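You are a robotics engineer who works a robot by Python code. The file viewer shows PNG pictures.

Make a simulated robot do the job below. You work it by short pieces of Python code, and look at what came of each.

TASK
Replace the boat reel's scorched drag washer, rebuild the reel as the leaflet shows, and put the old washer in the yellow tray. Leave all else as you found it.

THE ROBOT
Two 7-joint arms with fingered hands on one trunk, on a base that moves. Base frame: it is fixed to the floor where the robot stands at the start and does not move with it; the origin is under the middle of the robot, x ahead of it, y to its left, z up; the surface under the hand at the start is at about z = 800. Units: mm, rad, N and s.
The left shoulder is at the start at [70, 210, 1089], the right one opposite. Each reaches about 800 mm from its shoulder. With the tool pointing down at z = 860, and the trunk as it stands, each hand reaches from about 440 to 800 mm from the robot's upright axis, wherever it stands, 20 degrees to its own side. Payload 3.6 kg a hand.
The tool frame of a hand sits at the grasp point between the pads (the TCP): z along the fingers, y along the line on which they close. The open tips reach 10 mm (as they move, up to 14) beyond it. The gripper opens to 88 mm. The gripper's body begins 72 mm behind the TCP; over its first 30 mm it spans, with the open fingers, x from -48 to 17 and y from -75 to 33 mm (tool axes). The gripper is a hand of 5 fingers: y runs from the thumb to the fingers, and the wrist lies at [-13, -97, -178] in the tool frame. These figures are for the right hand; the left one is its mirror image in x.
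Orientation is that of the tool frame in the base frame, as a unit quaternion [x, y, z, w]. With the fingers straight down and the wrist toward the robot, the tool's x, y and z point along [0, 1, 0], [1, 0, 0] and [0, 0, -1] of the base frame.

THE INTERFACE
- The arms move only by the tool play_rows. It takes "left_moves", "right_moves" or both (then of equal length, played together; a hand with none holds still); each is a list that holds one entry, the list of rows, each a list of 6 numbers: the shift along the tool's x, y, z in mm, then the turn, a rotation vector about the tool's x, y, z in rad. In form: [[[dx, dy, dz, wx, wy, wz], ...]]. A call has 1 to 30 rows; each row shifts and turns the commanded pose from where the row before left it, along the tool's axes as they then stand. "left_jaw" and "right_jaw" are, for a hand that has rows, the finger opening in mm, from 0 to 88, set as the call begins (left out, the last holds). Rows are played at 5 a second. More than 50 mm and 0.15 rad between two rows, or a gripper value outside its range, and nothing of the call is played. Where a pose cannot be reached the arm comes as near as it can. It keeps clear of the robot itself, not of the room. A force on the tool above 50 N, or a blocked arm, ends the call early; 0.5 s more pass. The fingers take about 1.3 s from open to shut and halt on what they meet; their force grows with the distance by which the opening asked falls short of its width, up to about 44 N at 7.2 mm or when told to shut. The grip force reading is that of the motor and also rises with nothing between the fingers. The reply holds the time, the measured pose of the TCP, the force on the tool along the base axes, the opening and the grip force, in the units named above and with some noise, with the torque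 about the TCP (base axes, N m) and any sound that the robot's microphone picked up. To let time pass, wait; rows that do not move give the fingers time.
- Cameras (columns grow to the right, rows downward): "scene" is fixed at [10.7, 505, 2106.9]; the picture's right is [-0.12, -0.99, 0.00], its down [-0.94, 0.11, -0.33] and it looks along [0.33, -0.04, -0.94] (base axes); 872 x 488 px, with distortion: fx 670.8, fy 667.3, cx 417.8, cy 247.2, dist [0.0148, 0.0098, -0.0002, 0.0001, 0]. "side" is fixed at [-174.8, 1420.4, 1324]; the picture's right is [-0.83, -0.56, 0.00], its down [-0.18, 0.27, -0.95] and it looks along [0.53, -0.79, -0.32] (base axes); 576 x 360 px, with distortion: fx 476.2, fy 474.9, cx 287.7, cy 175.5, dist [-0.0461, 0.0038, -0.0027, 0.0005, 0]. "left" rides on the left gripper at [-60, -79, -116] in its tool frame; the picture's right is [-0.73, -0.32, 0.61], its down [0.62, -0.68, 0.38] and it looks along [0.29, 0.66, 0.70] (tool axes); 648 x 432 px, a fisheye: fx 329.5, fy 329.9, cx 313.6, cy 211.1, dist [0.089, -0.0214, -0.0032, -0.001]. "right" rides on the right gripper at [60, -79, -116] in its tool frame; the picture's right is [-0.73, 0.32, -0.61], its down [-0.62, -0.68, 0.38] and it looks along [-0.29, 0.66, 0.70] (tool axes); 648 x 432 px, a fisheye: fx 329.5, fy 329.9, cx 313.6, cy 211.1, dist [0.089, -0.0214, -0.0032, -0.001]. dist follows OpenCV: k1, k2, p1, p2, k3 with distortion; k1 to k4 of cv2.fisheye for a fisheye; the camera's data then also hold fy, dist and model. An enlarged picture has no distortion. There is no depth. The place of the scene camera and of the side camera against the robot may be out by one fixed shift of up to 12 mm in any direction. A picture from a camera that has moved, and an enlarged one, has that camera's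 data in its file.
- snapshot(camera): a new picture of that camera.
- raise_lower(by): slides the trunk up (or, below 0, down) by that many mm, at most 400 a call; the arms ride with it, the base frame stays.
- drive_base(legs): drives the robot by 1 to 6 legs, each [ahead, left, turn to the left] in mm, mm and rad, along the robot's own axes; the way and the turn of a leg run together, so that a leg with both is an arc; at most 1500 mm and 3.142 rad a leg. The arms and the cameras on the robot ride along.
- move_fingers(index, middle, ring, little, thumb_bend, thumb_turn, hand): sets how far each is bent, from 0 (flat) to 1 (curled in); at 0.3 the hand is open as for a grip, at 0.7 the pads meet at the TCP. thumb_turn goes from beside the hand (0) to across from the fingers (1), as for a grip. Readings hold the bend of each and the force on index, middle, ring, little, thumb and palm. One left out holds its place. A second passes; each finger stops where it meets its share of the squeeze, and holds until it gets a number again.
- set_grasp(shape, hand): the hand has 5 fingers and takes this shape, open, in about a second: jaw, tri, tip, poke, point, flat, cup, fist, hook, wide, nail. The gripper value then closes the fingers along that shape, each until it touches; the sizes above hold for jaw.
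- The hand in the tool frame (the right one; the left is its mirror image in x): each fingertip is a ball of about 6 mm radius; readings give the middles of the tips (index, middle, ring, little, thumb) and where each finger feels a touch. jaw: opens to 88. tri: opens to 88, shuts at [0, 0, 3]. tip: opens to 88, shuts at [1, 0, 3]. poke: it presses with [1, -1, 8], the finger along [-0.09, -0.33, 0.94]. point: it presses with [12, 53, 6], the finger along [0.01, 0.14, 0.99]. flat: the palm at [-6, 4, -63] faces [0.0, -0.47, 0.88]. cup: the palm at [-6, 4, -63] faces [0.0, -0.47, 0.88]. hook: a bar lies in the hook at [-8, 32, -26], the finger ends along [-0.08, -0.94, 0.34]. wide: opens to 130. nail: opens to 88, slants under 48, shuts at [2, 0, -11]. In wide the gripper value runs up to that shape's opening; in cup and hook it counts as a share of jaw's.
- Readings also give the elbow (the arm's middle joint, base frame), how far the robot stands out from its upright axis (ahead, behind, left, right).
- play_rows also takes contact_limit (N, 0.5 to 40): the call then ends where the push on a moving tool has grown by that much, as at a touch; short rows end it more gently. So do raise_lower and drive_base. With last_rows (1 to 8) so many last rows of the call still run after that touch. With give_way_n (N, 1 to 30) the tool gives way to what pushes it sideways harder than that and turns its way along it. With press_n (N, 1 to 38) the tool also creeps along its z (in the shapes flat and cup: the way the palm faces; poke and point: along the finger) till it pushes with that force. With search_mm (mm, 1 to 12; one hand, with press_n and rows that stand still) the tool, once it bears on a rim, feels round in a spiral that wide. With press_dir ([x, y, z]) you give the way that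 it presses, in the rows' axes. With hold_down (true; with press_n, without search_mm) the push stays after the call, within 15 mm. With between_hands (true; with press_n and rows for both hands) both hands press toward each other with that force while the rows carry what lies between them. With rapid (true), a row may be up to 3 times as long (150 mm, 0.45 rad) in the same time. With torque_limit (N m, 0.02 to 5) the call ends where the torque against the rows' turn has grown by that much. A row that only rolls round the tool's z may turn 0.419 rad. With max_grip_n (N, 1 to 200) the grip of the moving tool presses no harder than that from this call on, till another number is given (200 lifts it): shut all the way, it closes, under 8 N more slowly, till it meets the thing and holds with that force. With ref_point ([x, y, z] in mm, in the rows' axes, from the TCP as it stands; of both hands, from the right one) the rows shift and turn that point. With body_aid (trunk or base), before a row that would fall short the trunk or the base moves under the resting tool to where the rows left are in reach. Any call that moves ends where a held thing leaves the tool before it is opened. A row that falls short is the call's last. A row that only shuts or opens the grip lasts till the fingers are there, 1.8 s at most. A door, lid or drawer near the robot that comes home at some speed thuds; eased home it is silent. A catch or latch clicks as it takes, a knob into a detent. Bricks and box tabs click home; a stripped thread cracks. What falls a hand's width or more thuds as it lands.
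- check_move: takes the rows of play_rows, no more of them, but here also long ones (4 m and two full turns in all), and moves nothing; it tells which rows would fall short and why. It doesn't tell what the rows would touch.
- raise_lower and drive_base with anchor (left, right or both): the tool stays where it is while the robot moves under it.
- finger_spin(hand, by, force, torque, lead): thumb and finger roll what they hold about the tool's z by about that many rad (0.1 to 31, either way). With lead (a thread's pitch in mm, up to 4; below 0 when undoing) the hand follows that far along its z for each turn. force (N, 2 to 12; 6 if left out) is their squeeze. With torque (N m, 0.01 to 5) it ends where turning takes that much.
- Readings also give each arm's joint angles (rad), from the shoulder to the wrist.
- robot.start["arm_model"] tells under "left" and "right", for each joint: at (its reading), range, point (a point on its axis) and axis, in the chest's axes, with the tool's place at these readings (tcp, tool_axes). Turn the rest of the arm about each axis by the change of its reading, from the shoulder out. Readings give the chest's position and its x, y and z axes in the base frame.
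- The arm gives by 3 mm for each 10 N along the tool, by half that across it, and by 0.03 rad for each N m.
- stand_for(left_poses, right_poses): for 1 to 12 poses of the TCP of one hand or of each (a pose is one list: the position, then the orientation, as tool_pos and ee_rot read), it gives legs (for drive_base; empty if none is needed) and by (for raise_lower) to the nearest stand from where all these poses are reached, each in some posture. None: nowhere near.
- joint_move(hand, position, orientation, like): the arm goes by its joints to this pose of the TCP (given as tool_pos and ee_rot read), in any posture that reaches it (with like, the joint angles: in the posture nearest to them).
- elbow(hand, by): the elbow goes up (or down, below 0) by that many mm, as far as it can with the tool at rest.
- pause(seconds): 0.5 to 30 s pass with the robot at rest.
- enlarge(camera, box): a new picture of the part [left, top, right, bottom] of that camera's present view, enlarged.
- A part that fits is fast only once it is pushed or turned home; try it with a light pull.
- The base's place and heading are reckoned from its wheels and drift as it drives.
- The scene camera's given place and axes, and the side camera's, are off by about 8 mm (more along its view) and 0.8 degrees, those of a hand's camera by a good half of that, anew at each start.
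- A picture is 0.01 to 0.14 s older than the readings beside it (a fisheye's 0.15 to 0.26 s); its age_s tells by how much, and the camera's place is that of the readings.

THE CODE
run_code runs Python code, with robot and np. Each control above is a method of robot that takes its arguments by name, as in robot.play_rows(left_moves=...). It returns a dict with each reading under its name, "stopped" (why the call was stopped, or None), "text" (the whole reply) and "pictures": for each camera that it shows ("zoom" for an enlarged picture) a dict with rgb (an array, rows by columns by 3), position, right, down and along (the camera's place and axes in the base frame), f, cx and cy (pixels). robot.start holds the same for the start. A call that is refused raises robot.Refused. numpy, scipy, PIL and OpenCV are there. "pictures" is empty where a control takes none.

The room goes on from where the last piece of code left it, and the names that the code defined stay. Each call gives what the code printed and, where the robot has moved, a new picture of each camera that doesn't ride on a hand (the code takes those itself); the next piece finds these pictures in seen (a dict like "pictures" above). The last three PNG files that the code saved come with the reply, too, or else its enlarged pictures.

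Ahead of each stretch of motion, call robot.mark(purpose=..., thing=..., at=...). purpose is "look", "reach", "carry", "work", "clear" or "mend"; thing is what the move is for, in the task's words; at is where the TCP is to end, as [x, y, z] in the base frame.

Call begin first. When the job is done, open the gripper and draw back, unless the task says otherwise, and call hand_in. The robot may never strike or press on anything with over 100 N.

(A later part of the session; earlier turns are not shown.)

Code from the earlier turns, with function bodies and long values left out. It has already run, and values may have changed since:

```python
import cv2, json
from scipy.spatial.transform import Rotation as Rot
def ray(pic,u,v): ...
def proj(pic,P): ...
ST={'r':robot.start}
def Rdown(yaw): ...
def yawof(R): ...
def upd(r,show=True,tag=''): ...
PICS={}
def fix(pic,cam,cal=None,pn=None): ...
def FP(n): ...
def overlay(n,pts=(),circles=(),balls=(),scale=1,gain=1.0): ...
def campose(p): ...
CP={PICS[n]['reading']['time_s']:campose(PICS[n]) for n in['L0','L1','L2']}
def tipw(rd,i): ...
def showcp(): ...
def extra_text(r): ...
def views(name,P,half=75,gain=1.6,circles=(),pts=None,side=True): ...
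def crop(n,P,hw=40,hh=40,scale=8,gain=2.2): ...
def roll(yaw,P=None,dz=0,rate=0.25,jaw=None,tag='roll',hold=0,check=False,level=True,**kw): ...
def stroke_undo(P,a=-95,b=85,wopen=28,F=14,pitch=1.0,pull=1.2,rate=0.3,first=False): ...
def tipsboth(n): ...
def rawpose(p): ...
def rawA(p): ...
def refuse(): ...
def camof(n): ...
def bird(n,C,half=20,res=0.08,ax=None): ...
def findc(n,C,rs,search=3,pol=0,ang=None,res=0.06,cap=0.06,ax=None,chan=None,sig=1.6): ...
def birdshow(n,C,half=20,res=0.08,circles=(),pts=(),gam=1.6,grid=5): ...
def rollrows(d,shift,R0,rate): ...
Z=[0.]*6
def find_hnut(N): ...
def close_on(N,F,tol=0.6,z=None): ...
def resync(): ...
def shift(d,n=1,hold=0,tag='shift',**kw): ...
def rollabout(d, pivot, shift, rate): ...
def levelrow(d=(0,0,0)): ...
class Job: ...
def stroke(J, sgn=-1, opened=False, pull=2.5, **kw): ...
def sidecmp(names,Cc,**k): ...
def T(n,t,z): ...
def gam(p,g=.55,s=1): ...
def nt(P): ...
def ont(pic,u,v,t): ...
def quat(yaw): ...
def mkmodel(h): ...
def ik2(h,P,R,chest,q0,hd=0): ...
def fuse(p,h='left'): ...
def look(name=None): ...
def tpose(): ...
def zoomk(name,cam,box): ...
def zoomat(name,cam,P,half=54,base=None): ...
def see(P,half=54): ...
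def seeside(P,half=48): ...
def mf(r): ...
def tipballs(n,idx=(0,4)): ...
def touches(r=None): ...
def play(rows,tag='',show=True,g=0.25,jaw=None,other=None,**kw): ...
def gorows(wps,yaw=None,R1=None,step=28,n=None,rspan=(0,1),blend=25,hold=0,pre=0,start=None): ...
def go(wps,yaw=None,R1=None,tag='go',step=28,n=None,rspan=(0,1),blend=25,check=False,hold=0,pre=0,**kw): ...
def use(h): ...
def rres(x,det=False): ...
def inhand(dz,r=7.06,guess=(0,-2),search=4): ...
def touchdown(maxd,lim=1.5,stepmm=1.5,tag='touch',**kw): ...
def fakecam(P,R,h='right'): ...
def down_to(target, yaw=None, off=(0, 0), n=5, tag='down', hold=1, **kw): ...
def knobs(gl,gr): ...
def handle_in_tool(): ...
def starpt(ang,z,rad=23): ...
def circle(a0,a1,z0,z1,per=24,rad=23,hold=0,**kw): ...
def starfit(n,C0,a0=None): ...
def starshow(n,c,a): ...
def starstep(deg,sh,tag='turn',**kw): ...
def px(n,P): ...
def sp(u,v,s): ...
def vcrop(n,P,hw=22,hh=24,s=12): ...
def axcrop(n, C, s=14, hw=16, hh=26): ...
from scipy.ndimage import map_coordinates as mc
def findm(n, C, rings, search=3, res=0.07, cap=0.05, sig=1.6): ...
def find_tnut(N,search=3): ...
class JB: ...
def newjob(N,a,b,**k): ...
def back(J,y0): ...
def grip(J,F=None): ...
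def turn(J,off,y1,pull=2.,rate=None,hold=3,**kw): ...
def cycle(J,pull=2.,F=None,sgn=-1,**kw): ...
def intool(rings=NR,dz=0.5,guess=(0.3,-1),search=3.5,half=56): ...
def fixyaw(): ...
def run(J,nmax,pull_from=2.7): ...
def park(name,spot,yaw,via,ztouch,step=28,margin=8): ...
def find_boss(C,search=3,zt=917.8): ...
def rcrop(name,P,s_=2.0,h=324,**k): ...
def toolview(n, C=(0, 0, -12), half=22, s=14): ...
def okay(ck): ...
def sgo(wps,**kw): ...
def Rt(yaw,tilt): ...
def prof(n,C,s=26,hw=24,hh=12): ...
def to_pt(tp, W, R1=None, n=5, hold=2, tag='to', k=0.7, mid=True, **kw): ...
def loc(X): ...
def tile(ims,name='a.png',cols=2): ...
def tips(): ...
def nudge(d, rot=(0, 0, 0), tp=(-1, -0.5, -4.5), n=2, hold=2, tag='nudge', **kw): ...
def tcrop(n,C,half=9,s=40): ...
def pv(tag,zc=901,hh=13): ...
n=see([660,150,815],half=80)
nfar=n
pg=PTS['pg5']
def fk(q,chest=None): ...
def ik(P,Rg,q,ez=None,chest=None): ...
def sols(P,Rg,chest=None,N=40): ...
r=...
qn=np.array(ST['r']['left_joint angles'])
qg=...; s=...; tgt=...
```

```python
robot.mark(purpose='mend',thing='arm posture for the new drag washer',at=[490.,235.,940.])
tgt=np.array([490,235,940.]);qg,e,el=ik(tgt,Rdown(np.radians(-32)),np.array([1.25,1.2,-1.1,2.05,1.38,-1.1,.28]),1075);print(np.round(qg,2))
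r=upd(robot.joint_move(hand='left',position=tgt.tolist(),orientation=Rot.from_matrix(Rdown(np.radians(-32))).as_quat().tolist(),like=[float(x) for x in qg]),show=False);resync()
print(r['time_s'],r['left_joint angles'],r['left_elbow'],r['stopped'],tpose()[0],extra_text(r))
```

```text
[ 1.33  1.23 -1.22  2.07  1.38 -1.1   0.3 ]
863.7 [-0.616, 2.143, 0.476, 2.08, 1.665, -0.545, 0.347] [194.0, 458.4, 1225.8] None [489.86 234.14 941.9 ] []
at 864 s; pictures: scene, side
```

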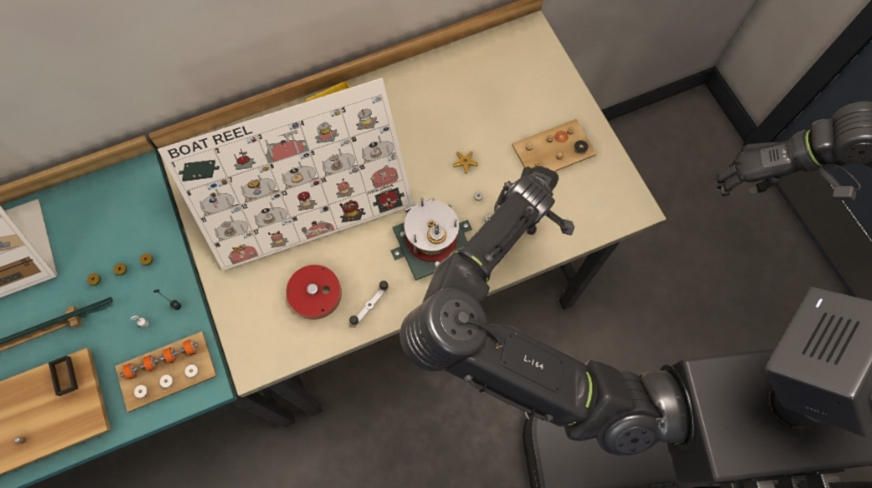

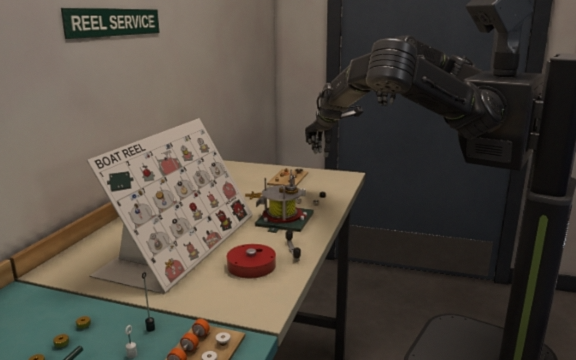

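```python
qn=np.array(ST['r']['left_joint angles'])
qq=lambda y:Rot.from_matrix(Rdown(np.radians(y))).as_quat().tolist()
for P_ in ([653.3,97.6,823],[653.3,97.6,900],[686,132,808],[600,180,860]):
    for y in (-60,-32,0): print(P_,y,robot.stand_for(left_poses=[P_+qq(y)])['text'].replace('\n',' '))
print(go([[590,170,900],[653,98,860],[653,98,823]],yaw=-32,check=True))
for tgt,ez in (([650,100,960],1130),([650,100,1010],1180)):
    qg,e,el=ik(np.array(tgt,float),Rdown(np.radians(-32)),np.array([1.7,.6,-1.6,1.4,1.5,-1.,.2]),ez)
    print(tgt,ez,np.round(qg,2),round(e,1),np.round(el))
    for s in np.linspace(0,1,8)[1:-1]:
        p,R_,pts=fk(qn+(qg-qn)*s);print('    ',np.round(p),np.round(R_[:,2],2),'to reel centre',round(np.hypot(p[0]-490,p[1]-442)))
print(robot.start['text'][:1500])
```

```text
[653.3, 97.6, 823] -60 legs: [[75.0, 0.0, 0.0]] by: 0.0
[653.3, 97.6, 823] -32 legs: [[75.0, 0.0, 0.0]] by: 0.0
[653.3, 97.6, 823] 0 legs: [[75.0, 0.0, 0.0]] by: 0.0
[653.3, 97.6, 900] -60 legs: [[75.0, 0.0, 0.0]] by: 0.0
[653.3, 97.6, 900] -32 legs: [[75.0, 0.0, 0.0]] by: 0.0
[653.3, 97.6, 900] 0 legs: [[75.0, 0.0, 0.0]] by: 0.0
[686, 132, 808] -60 legs: [[150.0, 0.0, 0.0]] by: 0.0
[686, 132, 808] -32 legs: [[75.0, 0.0, 0.0]] by: 0.0
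[686, 132, 808] 0 legs: [[75.0, 0.0, 0.0]] by: 0.0
[600, 180, 860] -60 legs: [[75.0, 0.0, 0.0]] by: 0.0
[600, 180, 860] -32 legs: [] by: 0.0
[600, 180, 860] 0 legs: [] by: 0.0
left hand would fall short: row 9, 10, 11, 12, 13 (row 9: joint 1, 2 at its end (1 is at the shoulder); short by 13.0 mm and 0.0 rad; another posture of the arm reaches the last pose; with body_aid the robot looks for a place from which the rows are in reach)
[650, 100, 960] 1130 [ 1.71  0.55 -1.66  1.32  1.53 -0.96  0.26] 0.0 [ 345.  344. 1130.]
     [502. 351. 962.] [ 0.08 -0.06 -0.99] to reel centre 91
     [501. 412. 940.] [ 0.12 -0.2  -0.97] to reel centre 32
     [518. 403. 898.] [ 0.11 -0.36 -0.93] to reel centre 48
     [556. 335. 871.] [ 0.04 -0.46 -0.89] to reel centre 126
     [596. 239. 875.] [-0.05 -0.45 -0.89] to reel centre 229
     [625. 152. 907.] [-0.09 -0.29 -0.95] to reel centre 320
[650, 100, 1010] 1180 [ 1.9   0.51 -1.83  1.28  1.75 -0.93  0.21] 0.0 [ 339.  335. 1180.]
     [502. 354. 964.] [ 0.08 -0.09 -0.99] to reel centre 89
     [501. 409. 943.] [ 0.12 -0.26 -0.96] to reel centre 35
     [523. 389. 905.] [ 0.11 -0.44 -0.89] to reel centre 62
     [564. 311. 888.] [ 0.03 -0.54 -0.84] to reel centre 150
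     [601. 212. 905.] [-0.08 -0.51 -0.85] to reel centre 255
     [627. 133. 945.] [-0.11 -0.32 -0.94] to reel centre 338
time_s: 0.0
left_tool_pos: [373.2, 405.1, 1093.2]
left_ee_rot: [0.707, 0.707, -0.001, 0.0]
left_contact_force: [-0.6, -0.4, -0.3]
left_moment: [0.0, -0.01, -0.03]
left_opening: 87.6
left_grip_force: 0.1
left_shape: jaw
left_bend: [0.3, 0.3, 0.3, 0.3, 0.3, 0.97]
left_finger forces: [0.1, 0.1, 0.1, 0.0, 0.0, 0.0]
left_fingertips: [[-4.5, 48.7, 1.4], [9.0, 50.4, 3.1], [22.9, 49.9, 0.5], [36.3, 47.3, -15.8], [-0.1, -50.0, 1.2]]
left_joint angles: [0.778, 2.025, -0.356, 2.126, 1.869, -1.171, 0.382]
left_elbow: [1.5, 489.0, 1200.3]
right_tool_pos: [464.4, 91.6, 1072.3]
right_ee_rot: [0.708, 0.706, 0.0, 0.001]
right_contact_force: [-0.8, 0.0, 0.0]
right_moment: [-0.03, 0.0, -0.01]
right_opening: 87.5
right_grip_force: 0.1
right_shape: jaw
right_bend: [0.3, 0.3, 0.3, 0.3, 0.3, 0.97]
right_finger forces: [0.0, 0.0, 0.1, 0.0, 0.0, 0.0]
right_fingertips: [[5.0, 49.2, 2.1], [-8.8, 50.2, 2.7], [-22.7, 50.2, -0.4], [-36.0, 47.8, -15.3], [-0.2, -51.4, 0.7]]
right_joint angles: [2.222, 0.096, -1.731, 1.681, 1.557, -1.41, 1.587]
right_elbow: [318.0, -214.4, 1274.1]
trunk travel left (down, up): [-625.0, 315.0]
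robot x, y, heading: [0.0, -0.6, 0.0]
stands out: [529.0, 267.0, 566.0, 274.0]
chest position: [1.8, 1.4, 1089.0]
chest axes: [[1.0, 0.0, -0.0018], [0.0, 1.0, -0.0018], [0.0018, 0.0018, 1.0]]
at 864 s; pictures: scene, side
```

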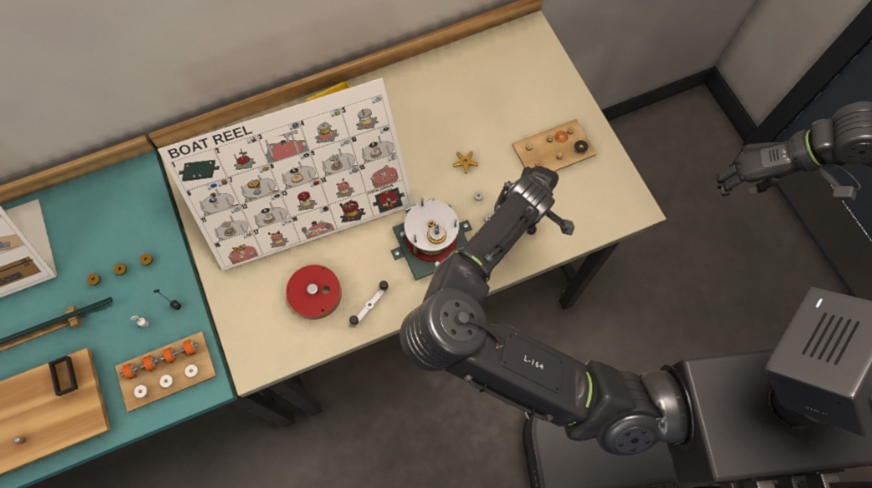

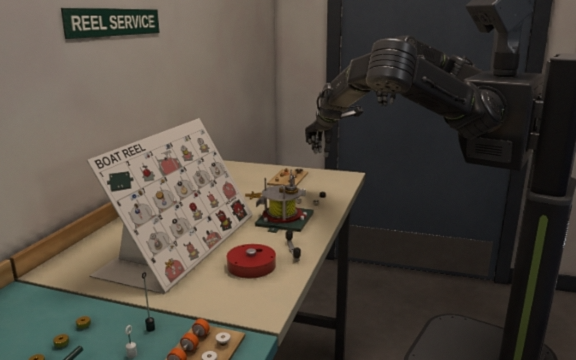

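```python
sp=fix(robot.snapshot(camera='scene')['pictures']['scene'],'scene')
for uv in ((715,92),(760,150),(800,205),(850,272)):
    o,d=ray(sp,*uv);X=o+d*(0-o[2])/d[2];print(uv,np.round(X),nt(X))
for th in (0.22,0.26,0.30):
    Rz=Rot.from_rotvec([0,0,th]).as_matrix()
    for nm,P_,y in (('new',[653.3,97.6,823],-32),('old',[686,132,805],15.8),('reel',[464,434,930],-32)):
        q,e,el=ik(Rz@np.array(P_),Rz@Rdown(np.radians(y)),np.array([-.9,2.3,.6,1.7,1.4,-.5,.6]),None);print(th,nm,np.round(q,2),round(e,1),np.round(el))
```

```text
(715, 92) [1224. -684.    0.] [  401. -1284.     0.]
(760, 150) [ 974. -774.    0.] [  136. -1303.     0.]
(800, 205) [ 753. -844.    0.] [  -95. -1310.     0.]
(850, 272) [ 503. -927.    0.] [ -359. -1321.     0.]
0.22 new [-1.15  2.51  0.54  1.52  1.61 -0.26  0.59] 0.0 [ 315.  377. 1177.]
0.22 old [-1.15  2.57  0.52  1.54  1.12 -0.66  1.79] 23.1 [ 323.  363. 1180.]
0.22 reel [-0.93  1.16  1.22  1.82  1.68 -1.29 -0.48] 0.0 [  -2.  501. 1027.]
0.26 new [-1.15  2.42  0.58  1.56  1.5  -0.31  0.65] 0.0 [ 300.  400. 1170.]
0.26 old [-1.15  2.57  0.48  1.53  1.15 -0.67  1.8 ] 12.0 [ 323.  364. 1179.]
0.26 reel [-0.96  1.1   1.28  1.83  1.68 -1.32 -0.49] 0.0 [ -19.  495. 1022.]
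0.3 new [-1.15  2.32  0.61  1.6   1.42 -0.35  0.68] 0.0 [ 283.  421. 1164.]
0.3 old [-1.15  2.57  0.44  1.51  1.17 -0.68  1.81] 1.4 [ 323.  365. 1178.]
0.3 reel [-1.    1.04  1.34  1.83  1.68 -1.34 -0.51] 0.0 [ -35.  488. 1018.]
at 864 s; pictures: none, as the robot has not moved
```

```python
robot.mark(purpose='reach',thing='new drag washer',at=[653.3,97.6,823.5])
r=upd(robot.drive_base(legs=[[0,0,-0.26]]),show=False);resync()
print(r['time_s'],r['stopped'],r['robot x, y, heading'],r['left_tool_pos'],tpose()[0],np.degrees(yawof(tpose()[1])),extra_text(r))
r=sgo([[pg[0]-30,pg[1]+2,885],[pg[0],pg[1],850]],R1=Rdown(np.radians(-35)),step=28,tag='toNew',hold=2,blend=25)
print(r['left_joint angles'],r['left_elbow'])
n=see([pg[0],pg[1],821],half=66)
def fitw(ns,C,R=15.,th=2.,dz=3,search=3,bore=4.6):
    # flat ring: far half by its top edge, near half by its lower edge
    from scipy.optimize import minimize
    G=[]
    for k in ns:
        q=FP(k);L=cv2.GaussianBlur(np.log(np.asarray(q['rgb']).astype(np.float32).mean(2)+12),(0,0),1.3);gy,gx=np.gradient(L);G.append((q,gx,gy))
    a=np.radians(np.arange(0,360,3));U=np.c_[np.cos(a),np.sin(a),0*a]
    def sc(C,R=R):
        t=0
        for q,gx,gy in G:
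            d=q['position']-C;d[2]=0;d/=np.linalg.norm(d);near=U@d>0
            X=C+R*U-np.outer(near,[0,0,th]);uv=proj(q,X)
            tv=proj(q,X+.1*np.c_[-U[:,1],U[:,0],0*a])-uv;nv2=np.c_[tv[:,1],-tv[:,0]];nv2/=np.linalg.norm(nv2,axis=1)[:,None]
            g=mc(gx,[uv[:,1],uv[:,0]],order=1)*nv2[:,0]+mc(gy,[uv[:,1],uv[:,0]],order=1)*nv2[:,1]
            t+=np.tanh(np.abs(g)/.15)[np.abs(U@d)>.12].mean()
        return t/len(G)
    C=np.array(C,float);q=G[0][0];v=C-q['position'];v/=abs(v[2]);best=[]
    for z in np.arange(-dz,dz+.1,1.5):
        for x in np.arange(-search,search+.1,.4):
            for y in np.arange(-search,search+.1,.4):
                X=C-v*z+[x,y,0];best.append((sc(X),tuple(X)))
    best.sort(reverse=True);out=[]
    for s,X in best[:4]:
        m=minimize(lambda X:-sc(X),np.array(X),method='Nelder-Mead',options=dict(initial_simplex=np.array(X)+np.r_[np.zeros((1,3)),np.eye(3)*.3],xatol=.01,fatol=1e-4));out.append((-m.fun,tuple(m.x)))
    s,X=max(out);return np.array(X),round(s,2)
NW,s=fitw([n],[pg[0],pg[1],821.4],search=6);print(NW,s)
tile([gam(overlay(n,circles=[(NW,15),(NW-[0,0,2],15),(NW,4.6)])),gam(FP(n))],'a.png',cols=2)
```

```text
865.2 None [0.8, -0.4, -0.255] [534.4, 101.8, 940.2] [533.15 100.85 941.81] -46.87312218775329 []
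[toNew] t=867.4 P=[653.67  97.65 850.03] err=[0.33 0.06 0.03] yaw=-35.1 tilt=[2. 2.] F=[0.2  0.14 0.05] Mz=-0.01 open=36.0 ff=[0.0, 0.0, 0.0, 0.0, 0.0] elb=1186 
[-1.073, 2.405, 0.56, 1.58, 1.702, -0.328, 0.421] [383.0, 316.8, 1186.3]
[659.98  96.95 819.17] 0.46
at 867 s; pictures: scene, side, a.png
```

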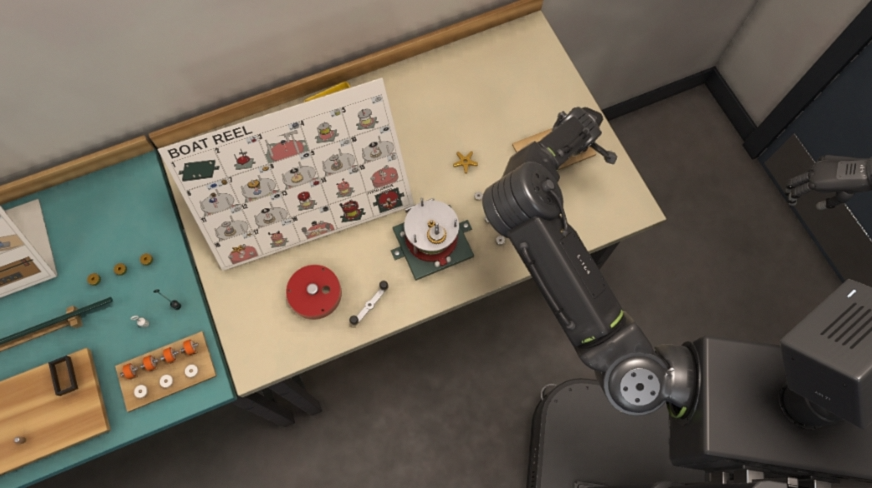

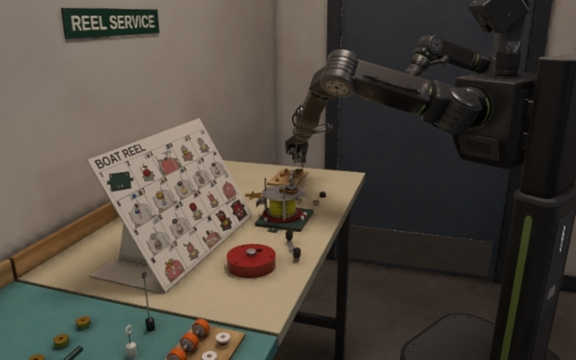

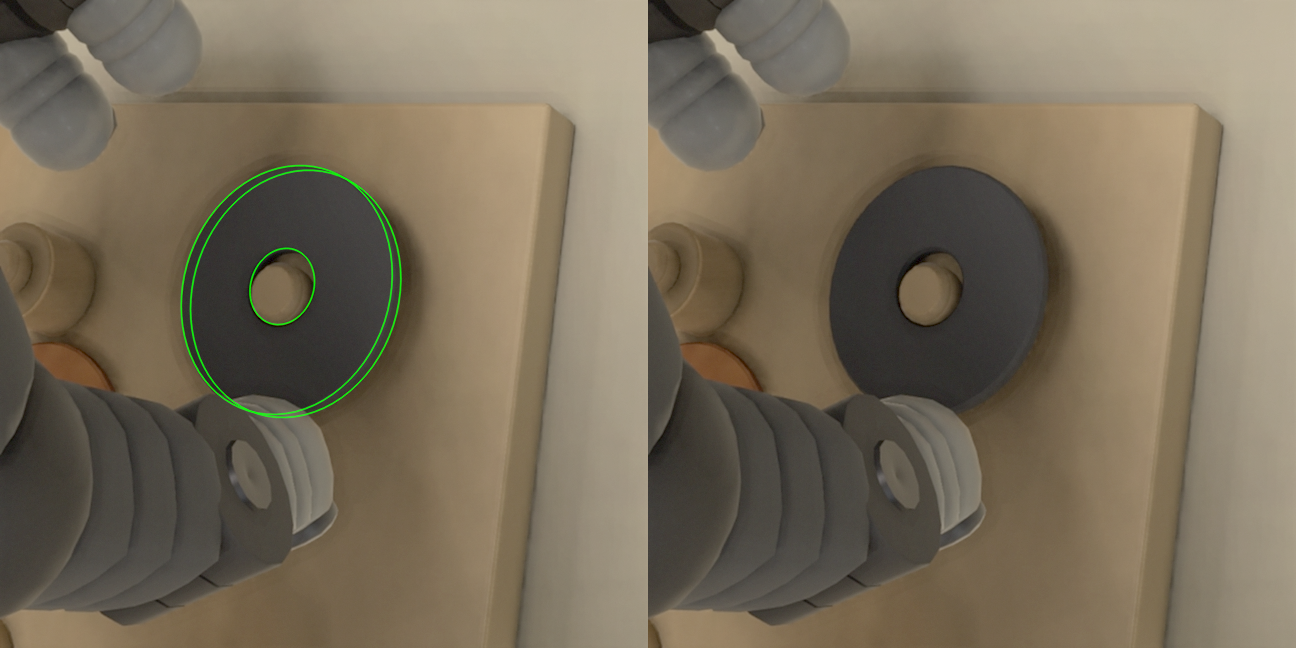

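```python
n1=n
r=down_to([NW[0],NW[1],831],yaw=-35,off=(0,0.2),n=4,hold=2)
n2=see(NW,half=66)
for ns in ([n2],[n1,n2]):
    X,s=fitw(ns,NW,search=1.6,dz=3);print(X,s,loc(X))
NW=X
tile([gam(overlay(n2,circles=[(NW,15),(NW-[0,0,2],15),(NW,4.6)])),gam(FP(n2))],'a.png',cols=2)
```

```text
[down] t=868.7 P=[659.61  96.93 831.11] err=[-0.04 -0.11  0.13] yaw=-35.1 tilt=[2. 2.] F=[ 0.08  0.22 -0.02] Mz=-0.01 open=36.0 ff=[0.1, 0.0, 0.0, 0.0, 0.0] elb=1172 
[658.51  96.15 819.42] 0.51 [-1.3  -0.46 11.69]
[658.57  96.14 819.33] 0.32 [-1.26 -0.4  11.78]
at 869 s; pictures: scene, side, a.png
```

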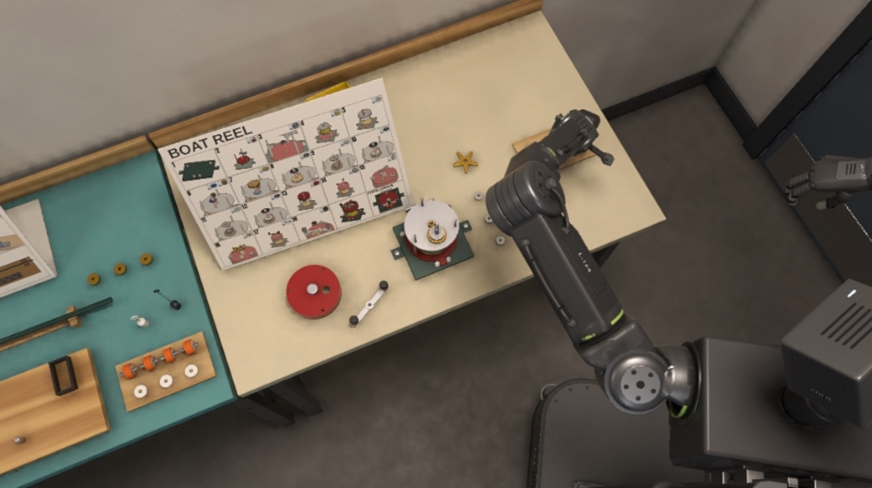

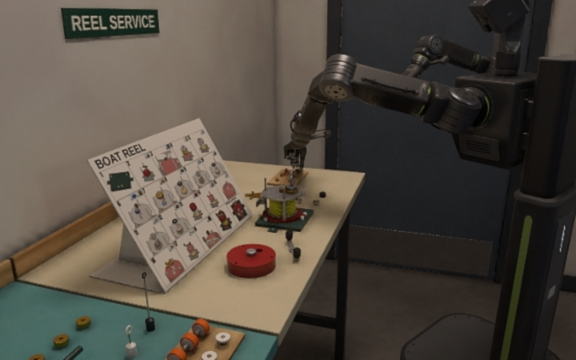

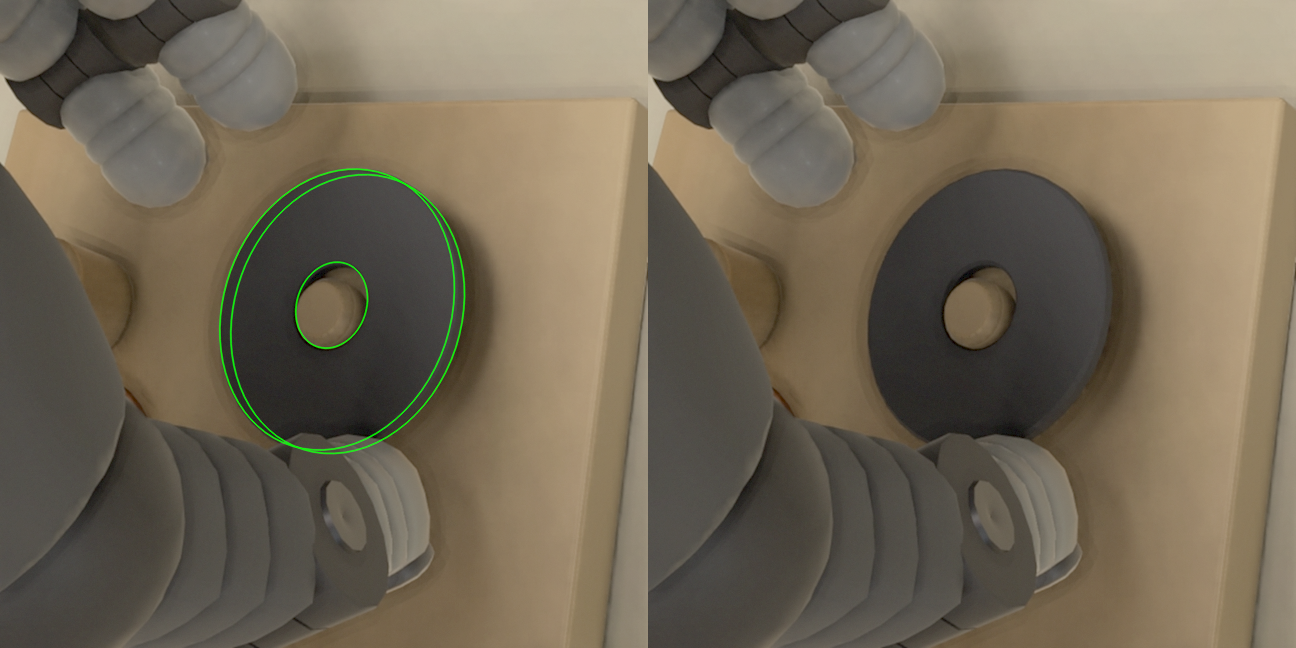

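```python
for k in [x for x in PICS if x[0]=='L' and 'reading' in PICS[x] and PICS[x]['reading']['time_s'] in (806.2,807.0,810.4,819.9,835.2,842.0,775.1,772.3)]:
    t=PICS[k]['reading']['time_s'];X,s=fitw([k],[464.2,433.4,901.6],th=0,search=1.6,dz=3);P_,R_=CP[t];print(k,t,X,s,'tool',np.round(R_.T@(X-P_),1))
X,s=fitw([n2],NW,search=1,dz=1.5,R=14.9);print(X)
```

```text
L341 772.3 [464.08 432.08 902.26] 0.53 tool [ 6.1  0.4 53.4]
L342 775.1 [463.88 433.68 901.86] 0.41 tool [-0.7 -0.5  0.5]
L361 810.4 [464.38 432.95 901.59] 0.44 tool [-0.1  0.2  2.1]
L367 819.9 [464.48 433.26 901.51] 0.52 tool [-0.4  0.5 -0.3]
L379 835.2 [464.12 433.68 901.45] 0.46 tool [ 0.7 -0.7 -0.3]
L385 842.0 [464.04 434.38 901.98] 0.45 tool [-0.2  0.   1.1]
[657.85  96.14 820.27]
at 869 s; pictures: none, as the robot has not moved
```

```python
NW=np.array([658.5,96.15,819.4])
P,R=tpose();c_,Q=ST['cmd']
R1=Rdown(yawof(Q))@Rot.from_rotvec([-0.022,0,0]).as_matrix()
r=to_pt([0,0.1,2.75],[NW[0],NW[1],817.9],R1=R1,n=4,hold=2,jaw=33,tag='down')
n3=see(NW,half=62);X,s=fitw([n3],NW,search=1.2,dz=1.5);print(X,s,loc(X),r['left_fingertips'])
tile([gam(overlay(n3,circles=[(X,15),(X-[0,0,2],15),(X,4.6)])),gam(FP(n3))],'a.png',cols=2)
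```

```text
[down] t=870.0 P=[659.92  96.85 821.28] err=[1.53 0.55 0.7 ] yaw=-35.1 tilt=[15. -9.] F=[-0.08 -0.26  0.07] Mz=-0.04 open=32.5 ff=[0.0, 0.0, 0.1, 0.1, 0.0] elb=1174 
[660.18  96.2  819.41] 0.51 [-0.39  0.55  1.88] [[-6.7, 23.3, 3.0], [6.9, 21.6, 4.3], [21.2, -6.3, -46.3], [30.4, -6.9, -51.7], [0.0, -22.8, 3.1]]
at 870 s; pictures: scene, side, a.png
```

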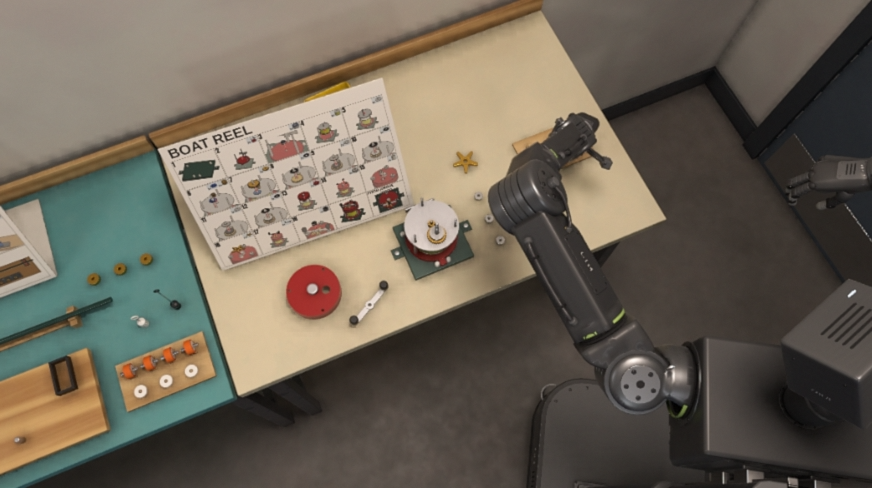

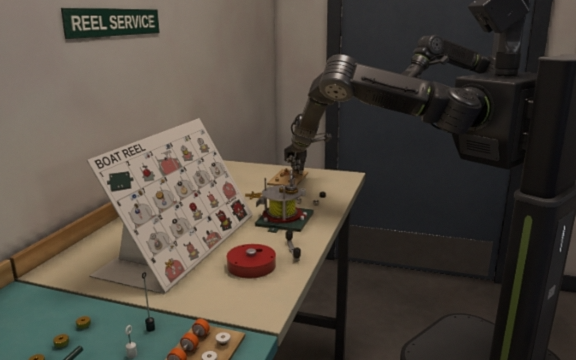

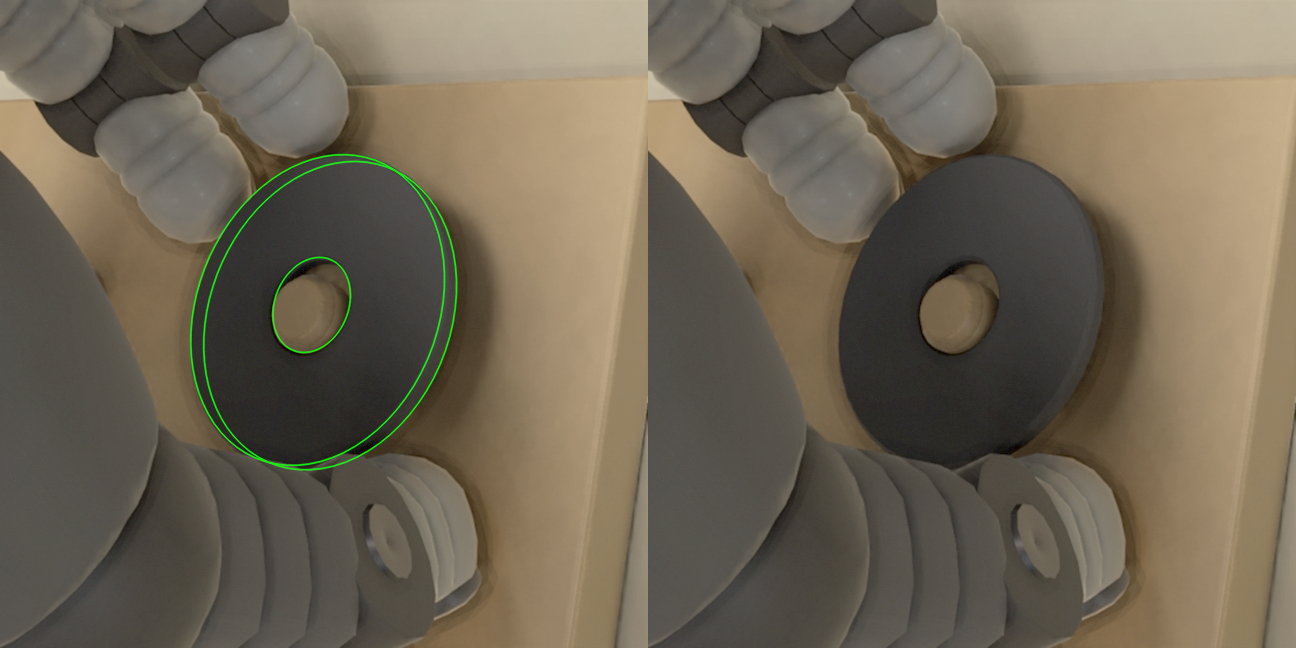

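```python
r=play([[-0.3,0.4,0.9,0.,0.,0.],Z],tag='trim',g=0)
robot.mark(purpose='work',thing='new drag washer',at=[660.,96.3,820.4])
r=play([Z]*4,jaw=26,max_grip_n=2,tag='close',g=0)
print(r['left_fingertips'],touches(r),r['left_grip_force'],r['left_contact_force'])
n4=see(X,half=62);X,s=fitw([n4],X,search=1.2,dz=3);print(X,s,loc(X))
tile([gam(overlay(n4,circles=[(X,15),(X-[0,0,2],15),(X,4.6)])),gam(FP(n4))],'a.png',cols=2)
```

```text
[trim] t=870.7 P=[660.7   97.04 819.96] err=[1.76 1.08 0.1 ] yaw=-35.1 tilt=[14. -9.] F=[-1.2 -0.7  1.2] Mz=-0.01 open=32.5 ff=[0.1, 0.2, 0.0, 0.1, 0.6] elb=1173 
[close] t=872.8 P=[660.68  97.31 819.9 ] err=[1.74 1.36 0.03] yaw=-35.1 tilt=[14. -8.] F=[-0.25  0.26  0.45] Mz=0.02 open=23.4 ff=[0.1, 0.0, 0.0, 0.0, 1.3] elb=1172 
[[-7.4, 18.3, 3.4], [7.6, 16.5, 2.8], [20.6, -5.1, -49.0], [30.9, -6.4, -54.4], [-0.1, -17.0, 2.8]] [None, None, None, None, [-2.3, -18.2, 7.8]] 0.9 [-0.7, 0.2, 1.3]
[657.68  95.44 822.14] 0.12 [-3.26 -1.34 -2.27]
at 873 s; pictures: scene, side, a.png
```

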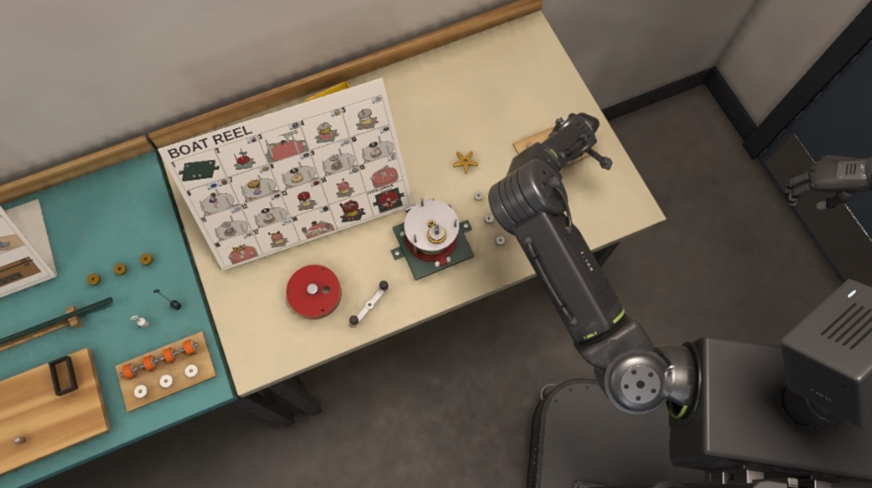

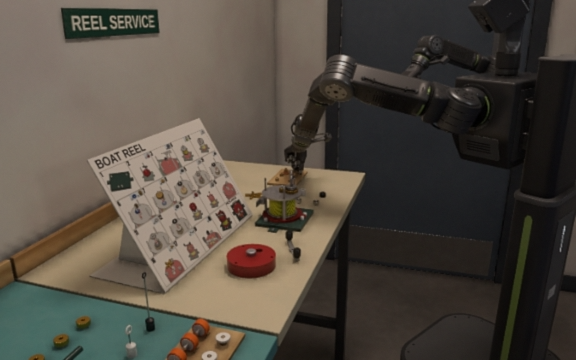

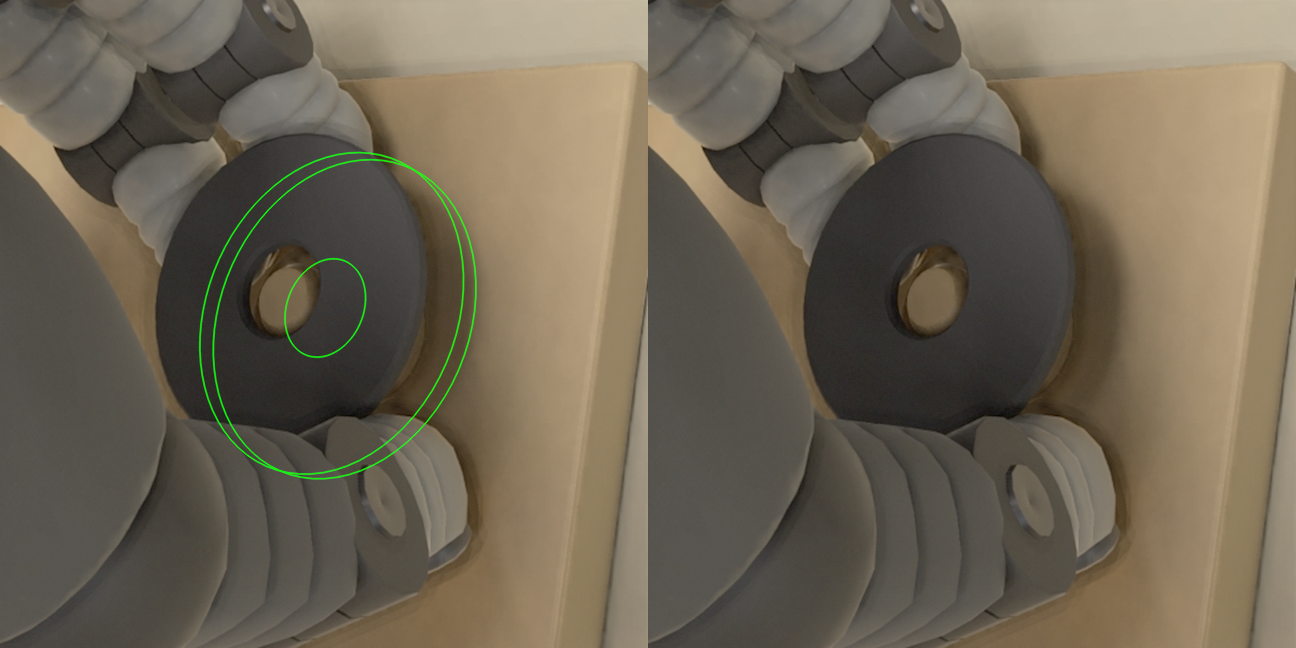

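```python
def fitt(ns,C,nv=(0,0),R=15.,th=2.,bore=4.6,starts=30,spread=(2,2,3,.15,.15),seed=0):
    # tilted ring; C is the middle of the top face, nv the slope of its normal (base x, y)
    from scipy.optimize import minimize
    G=[]
    for k in ns:
        q=FP(k);L=cv2.GaussianBlur(np.log(np.asarray(q['rgb']).astype(np.float32)+12),(0,0),1.5);gy,gx=np.gradient(L,axis=(0,1));G.append((q,gx,gy))
    a=np.radians(np.arange(0,360,4))
    def axes(x):
        z=np.array([x[3],x[4],1.]);z/=np.linalg.norm(z);e1=np.cross([0,1,0.],z);e1/=np.linalg.norm(e1);return np.c_[e1,np.cross(z,e1),z]
    def sc(x):
        A=axes(x);U=np.outer(np.cos(a),A[:,0])+np.outer(np.sin(a),A[:,1]);V=np.cross(A[:,2],U);t=0
        for q,gx,gy in G:
            near=U@(q['position']-x[:3])>0
            for rad,low,w in ((R,near,1),(bore,~near,.4)):
                X=x[:3]+rad*U-np.outer(low,A[:,2]*th);uv=proj(q,X);tv=proj(q,X+.1*V)-uv;m=np.c_[tv[:,1],-tv[:,0]];m/=np.linalg.norm(m,axis=1)[:,None]
                g=np.stack([mc(gx[...,k],[uv[:,1],uv[:,0]],order=1)*m[:,0]+mc(gy[...,k],[uv[:,1],uv[:,0]],order=1)*m[:,1] for k in range(3)],-1)
                t+=w*np.tanh(np.sqrt((g**2).mean(1))/.1).mean()
        return t/len(G)/1.4
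    rg=np.random.default_rng(seed);x0=np.r_[C,nv];cand=[x0+np.array(spread)*rg.uniform(-1,1,5) for i in range(1500)];cand.sort(key=lambda x:-sc(x));out=[]
    for x in cand[:8]:
        m=minimize(lambda x:-sc(x),x,method='Nelder-Mead',options=dict(initial_simplex=x+np.r_[np.zeros((1,5)),np.diag([.4,.4,.6,.04,.04])],xatol=.005,fatol=1e-4,maxfev=700));out.append((-m.fun,tuple(m.x)))
    s,x=max(out);x=np.array(x);return x[:3],axes(x),round(s,2)
def showw(n,C,A,th=2.): return gam(overlay(n,circles=[(C,15,A),(C-A[:,2]*th,15,A),(C,4.6,A)]))
P,R=tpose()
C,A,s=fitt([n4],P+R@[0,0,-4.],spread=(1.5,1.5,2.5,.2,.2));print(C,s,'tool',loc(C),'normal in tool (deg)',np.degrees(R.T@A[:,2])[:2])
tile([showw(n4,C,A),gam(FP(n4))],'a.png',cols=2)
```

```text
[662.65  95.59 823.59] 0.59 tool [-0.27  2.66 -3.65] normal in tool (deg) [ 0.48 -3.91]
at 873 s; pictures: a.png
```

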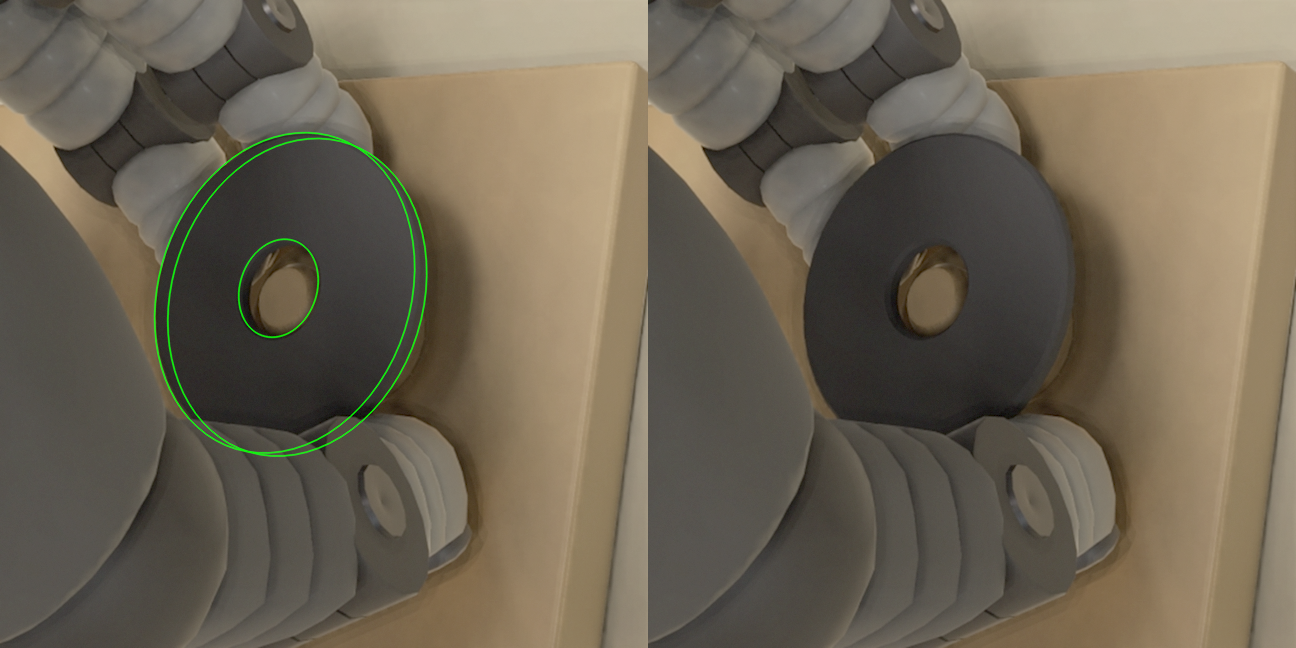

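```python
robot.mark(purpose='carry',thing='new drag washer',at=[464.,434.,925.])
c,Q=ST['cmd']
rows=[[*map(float,Q.T@np.array([0,0,d])),0.,0.,0.] for d in (2,3,4,3)]+[Z,Z]
r=play(rows,tag='lift',g=0)
print(r['left_fingertips'],touches(r),r['left_grip_force'],r['left_contact_force'])
def wchk(g=(-.3,2,-3.7),th=2.,sp=(1.5,2,3,.25,.25)):
    P,R=tpose();n=see(P+R@np.array(g),half=62);C,A,s=fitt([n],P+R@np.array(g),spread=sp,th=th)
    print('washer',np.round(C,1),s,'tool',np.round(loc(C),1),'normal in tool',np.round(np.degrees(R.T@A[:,2])[:2],1))
    tile([showw(n,C,A,th),gam(FP(n))],'a.png',cols=2);return C,A,n
C,A,n=wchk()
```

```text
[lift] t=874.1 P=[659.68  97.19 826.88] err=[ 0.73  1.24 -4.99] yaw=-35.1 tilt=[15. -7.] F=[-0.3  0.   0.4] Mz=-0.03 open=26.3 ff=[0.0, 0.0, 0.1, 0.1, 0.0] elb=1176 ['stopped in row 5 (left hand): the held thing left the tool; the commanded pose is now the measured one']
[[-7.0, 19.4, 3.2], [6.9, 18.8, 2.3], [21.1, -5.5, -45.9], [30.5, -6.0, -52.3], [-0.4, -18.9, 2.4]] [None, None, None, None, None] 0.1 [-0.3, 0.0, 0.4]
washer [660.6  95.1 826.6] 0.26 tool [-1.2  2.   0.3] normal in tool [13.5  5.6]
at 874 s; pictures: scene, side, a.png
```

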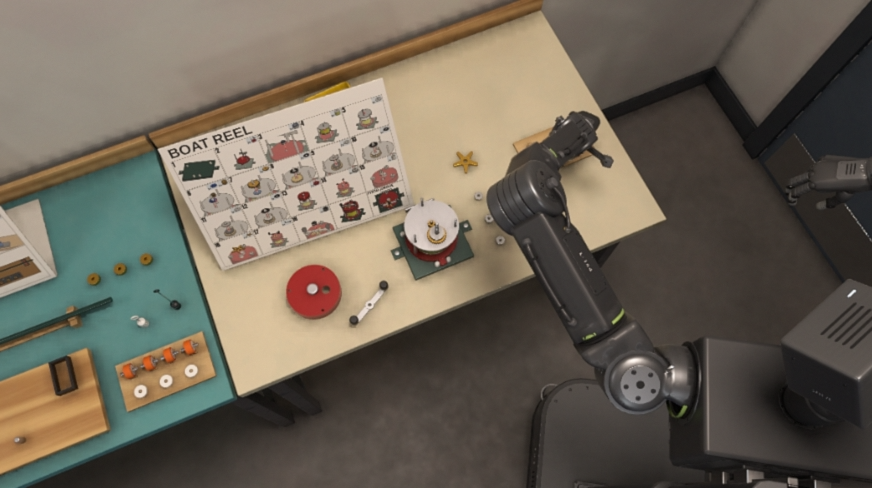

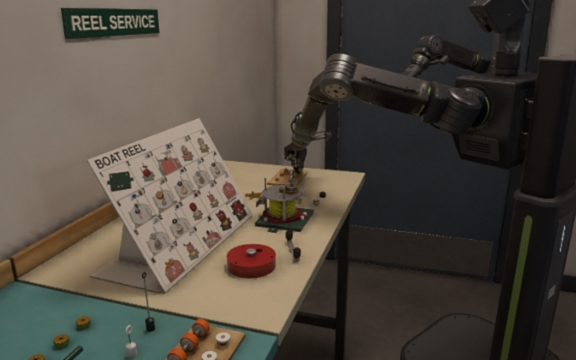

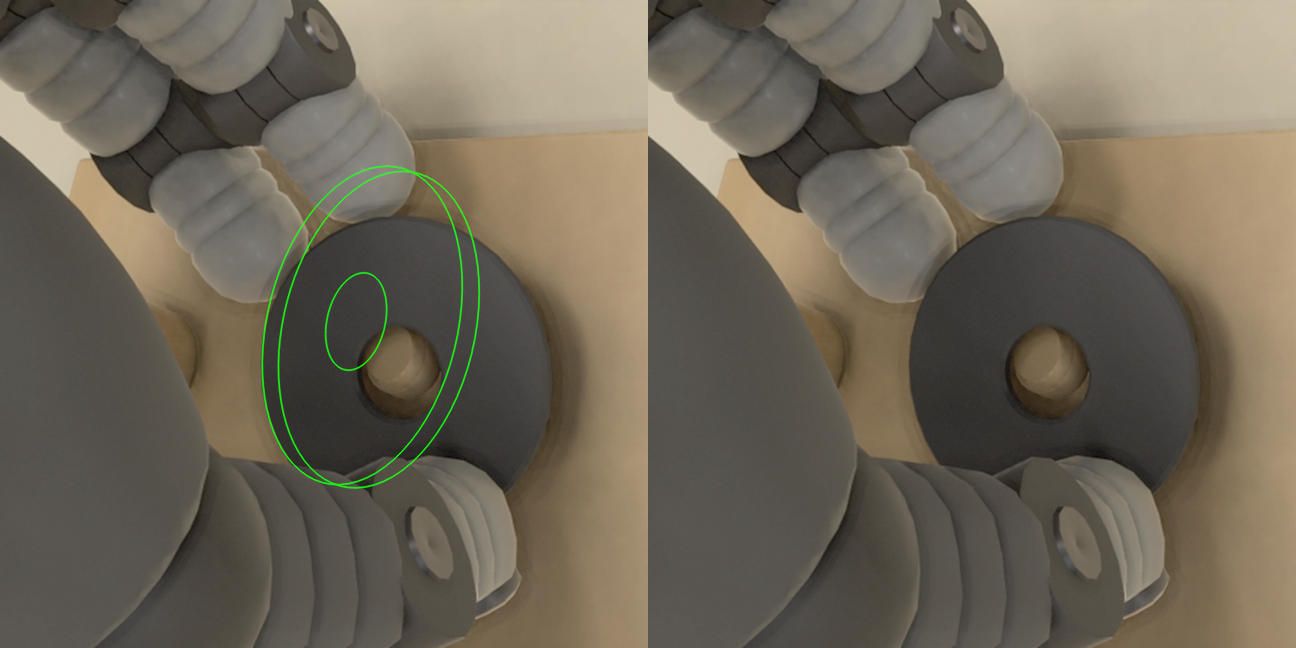

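```python
P,R=tpose()
C,A,s=fitt([n],[659.5,96.2,821.5],nv=(-.35,0),spread=(2,2,3,.3,.3));print(C,s,'tool',loc(C),'normal',A[:,2],np.degrees(np.arccos(A[2,2])))
zoomat('Dc1','side',[659,96,820],half=48)
tile([showw(n,C,A),gam(FP('Dc1'))],'a.png',cols=2)
```

```text
[659.53  97.91 819.38] 0.53 tool [ 0.48 -0.66  7.49] normal [-0.32  0.26  0.91] 24.107246682749313
at 874 s; pictures: a.png
```

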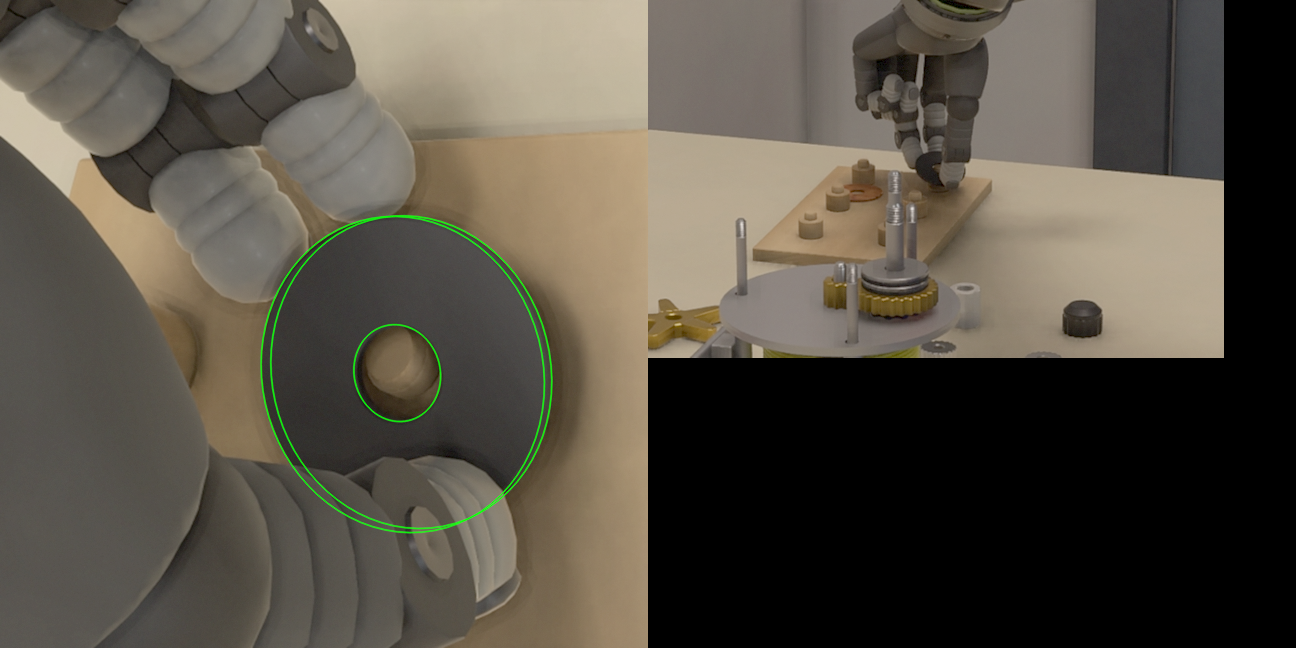

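```python
robot.mark(purpose='mend',thing='new drag washer',at=[659.5,96.5,842.])
resync()
r=play([Z],jaw=38,tag='open',g=0,show=False)
r=shift([0,0,16],n=2,hold=1,tag='up')
upd(robot.set_grasp(shape='nail',hand='left'),show=False);resync()
n=see([659.5,96.2,819.4],half=66);C,A,s=fitt([n],[659.5,96.2,819.4],spread=(2,2,2,.1,.1));print(C,s,'normal',A[:,2])
tile([showw(n,C,A),gam(FP(n))],'a.png',cols=2)
```

```text
[up] t=875.9 P=[659.42  96.24 843.91] err=[-0.26 -0.95  1.04] yaw=-35.1 tilt=[15. -9.] F=[-0.7 -0.3 -0.7] Mz=0.02 open=37.5 ff=[0.1, 0.0, 0.0, 0.1, 0.0] elb=1180 
[659.01  97.06 823.48] 0.65 normal [-0.3   0.26  0.92]
at 877 s; pictures: scene, side, a.png
```

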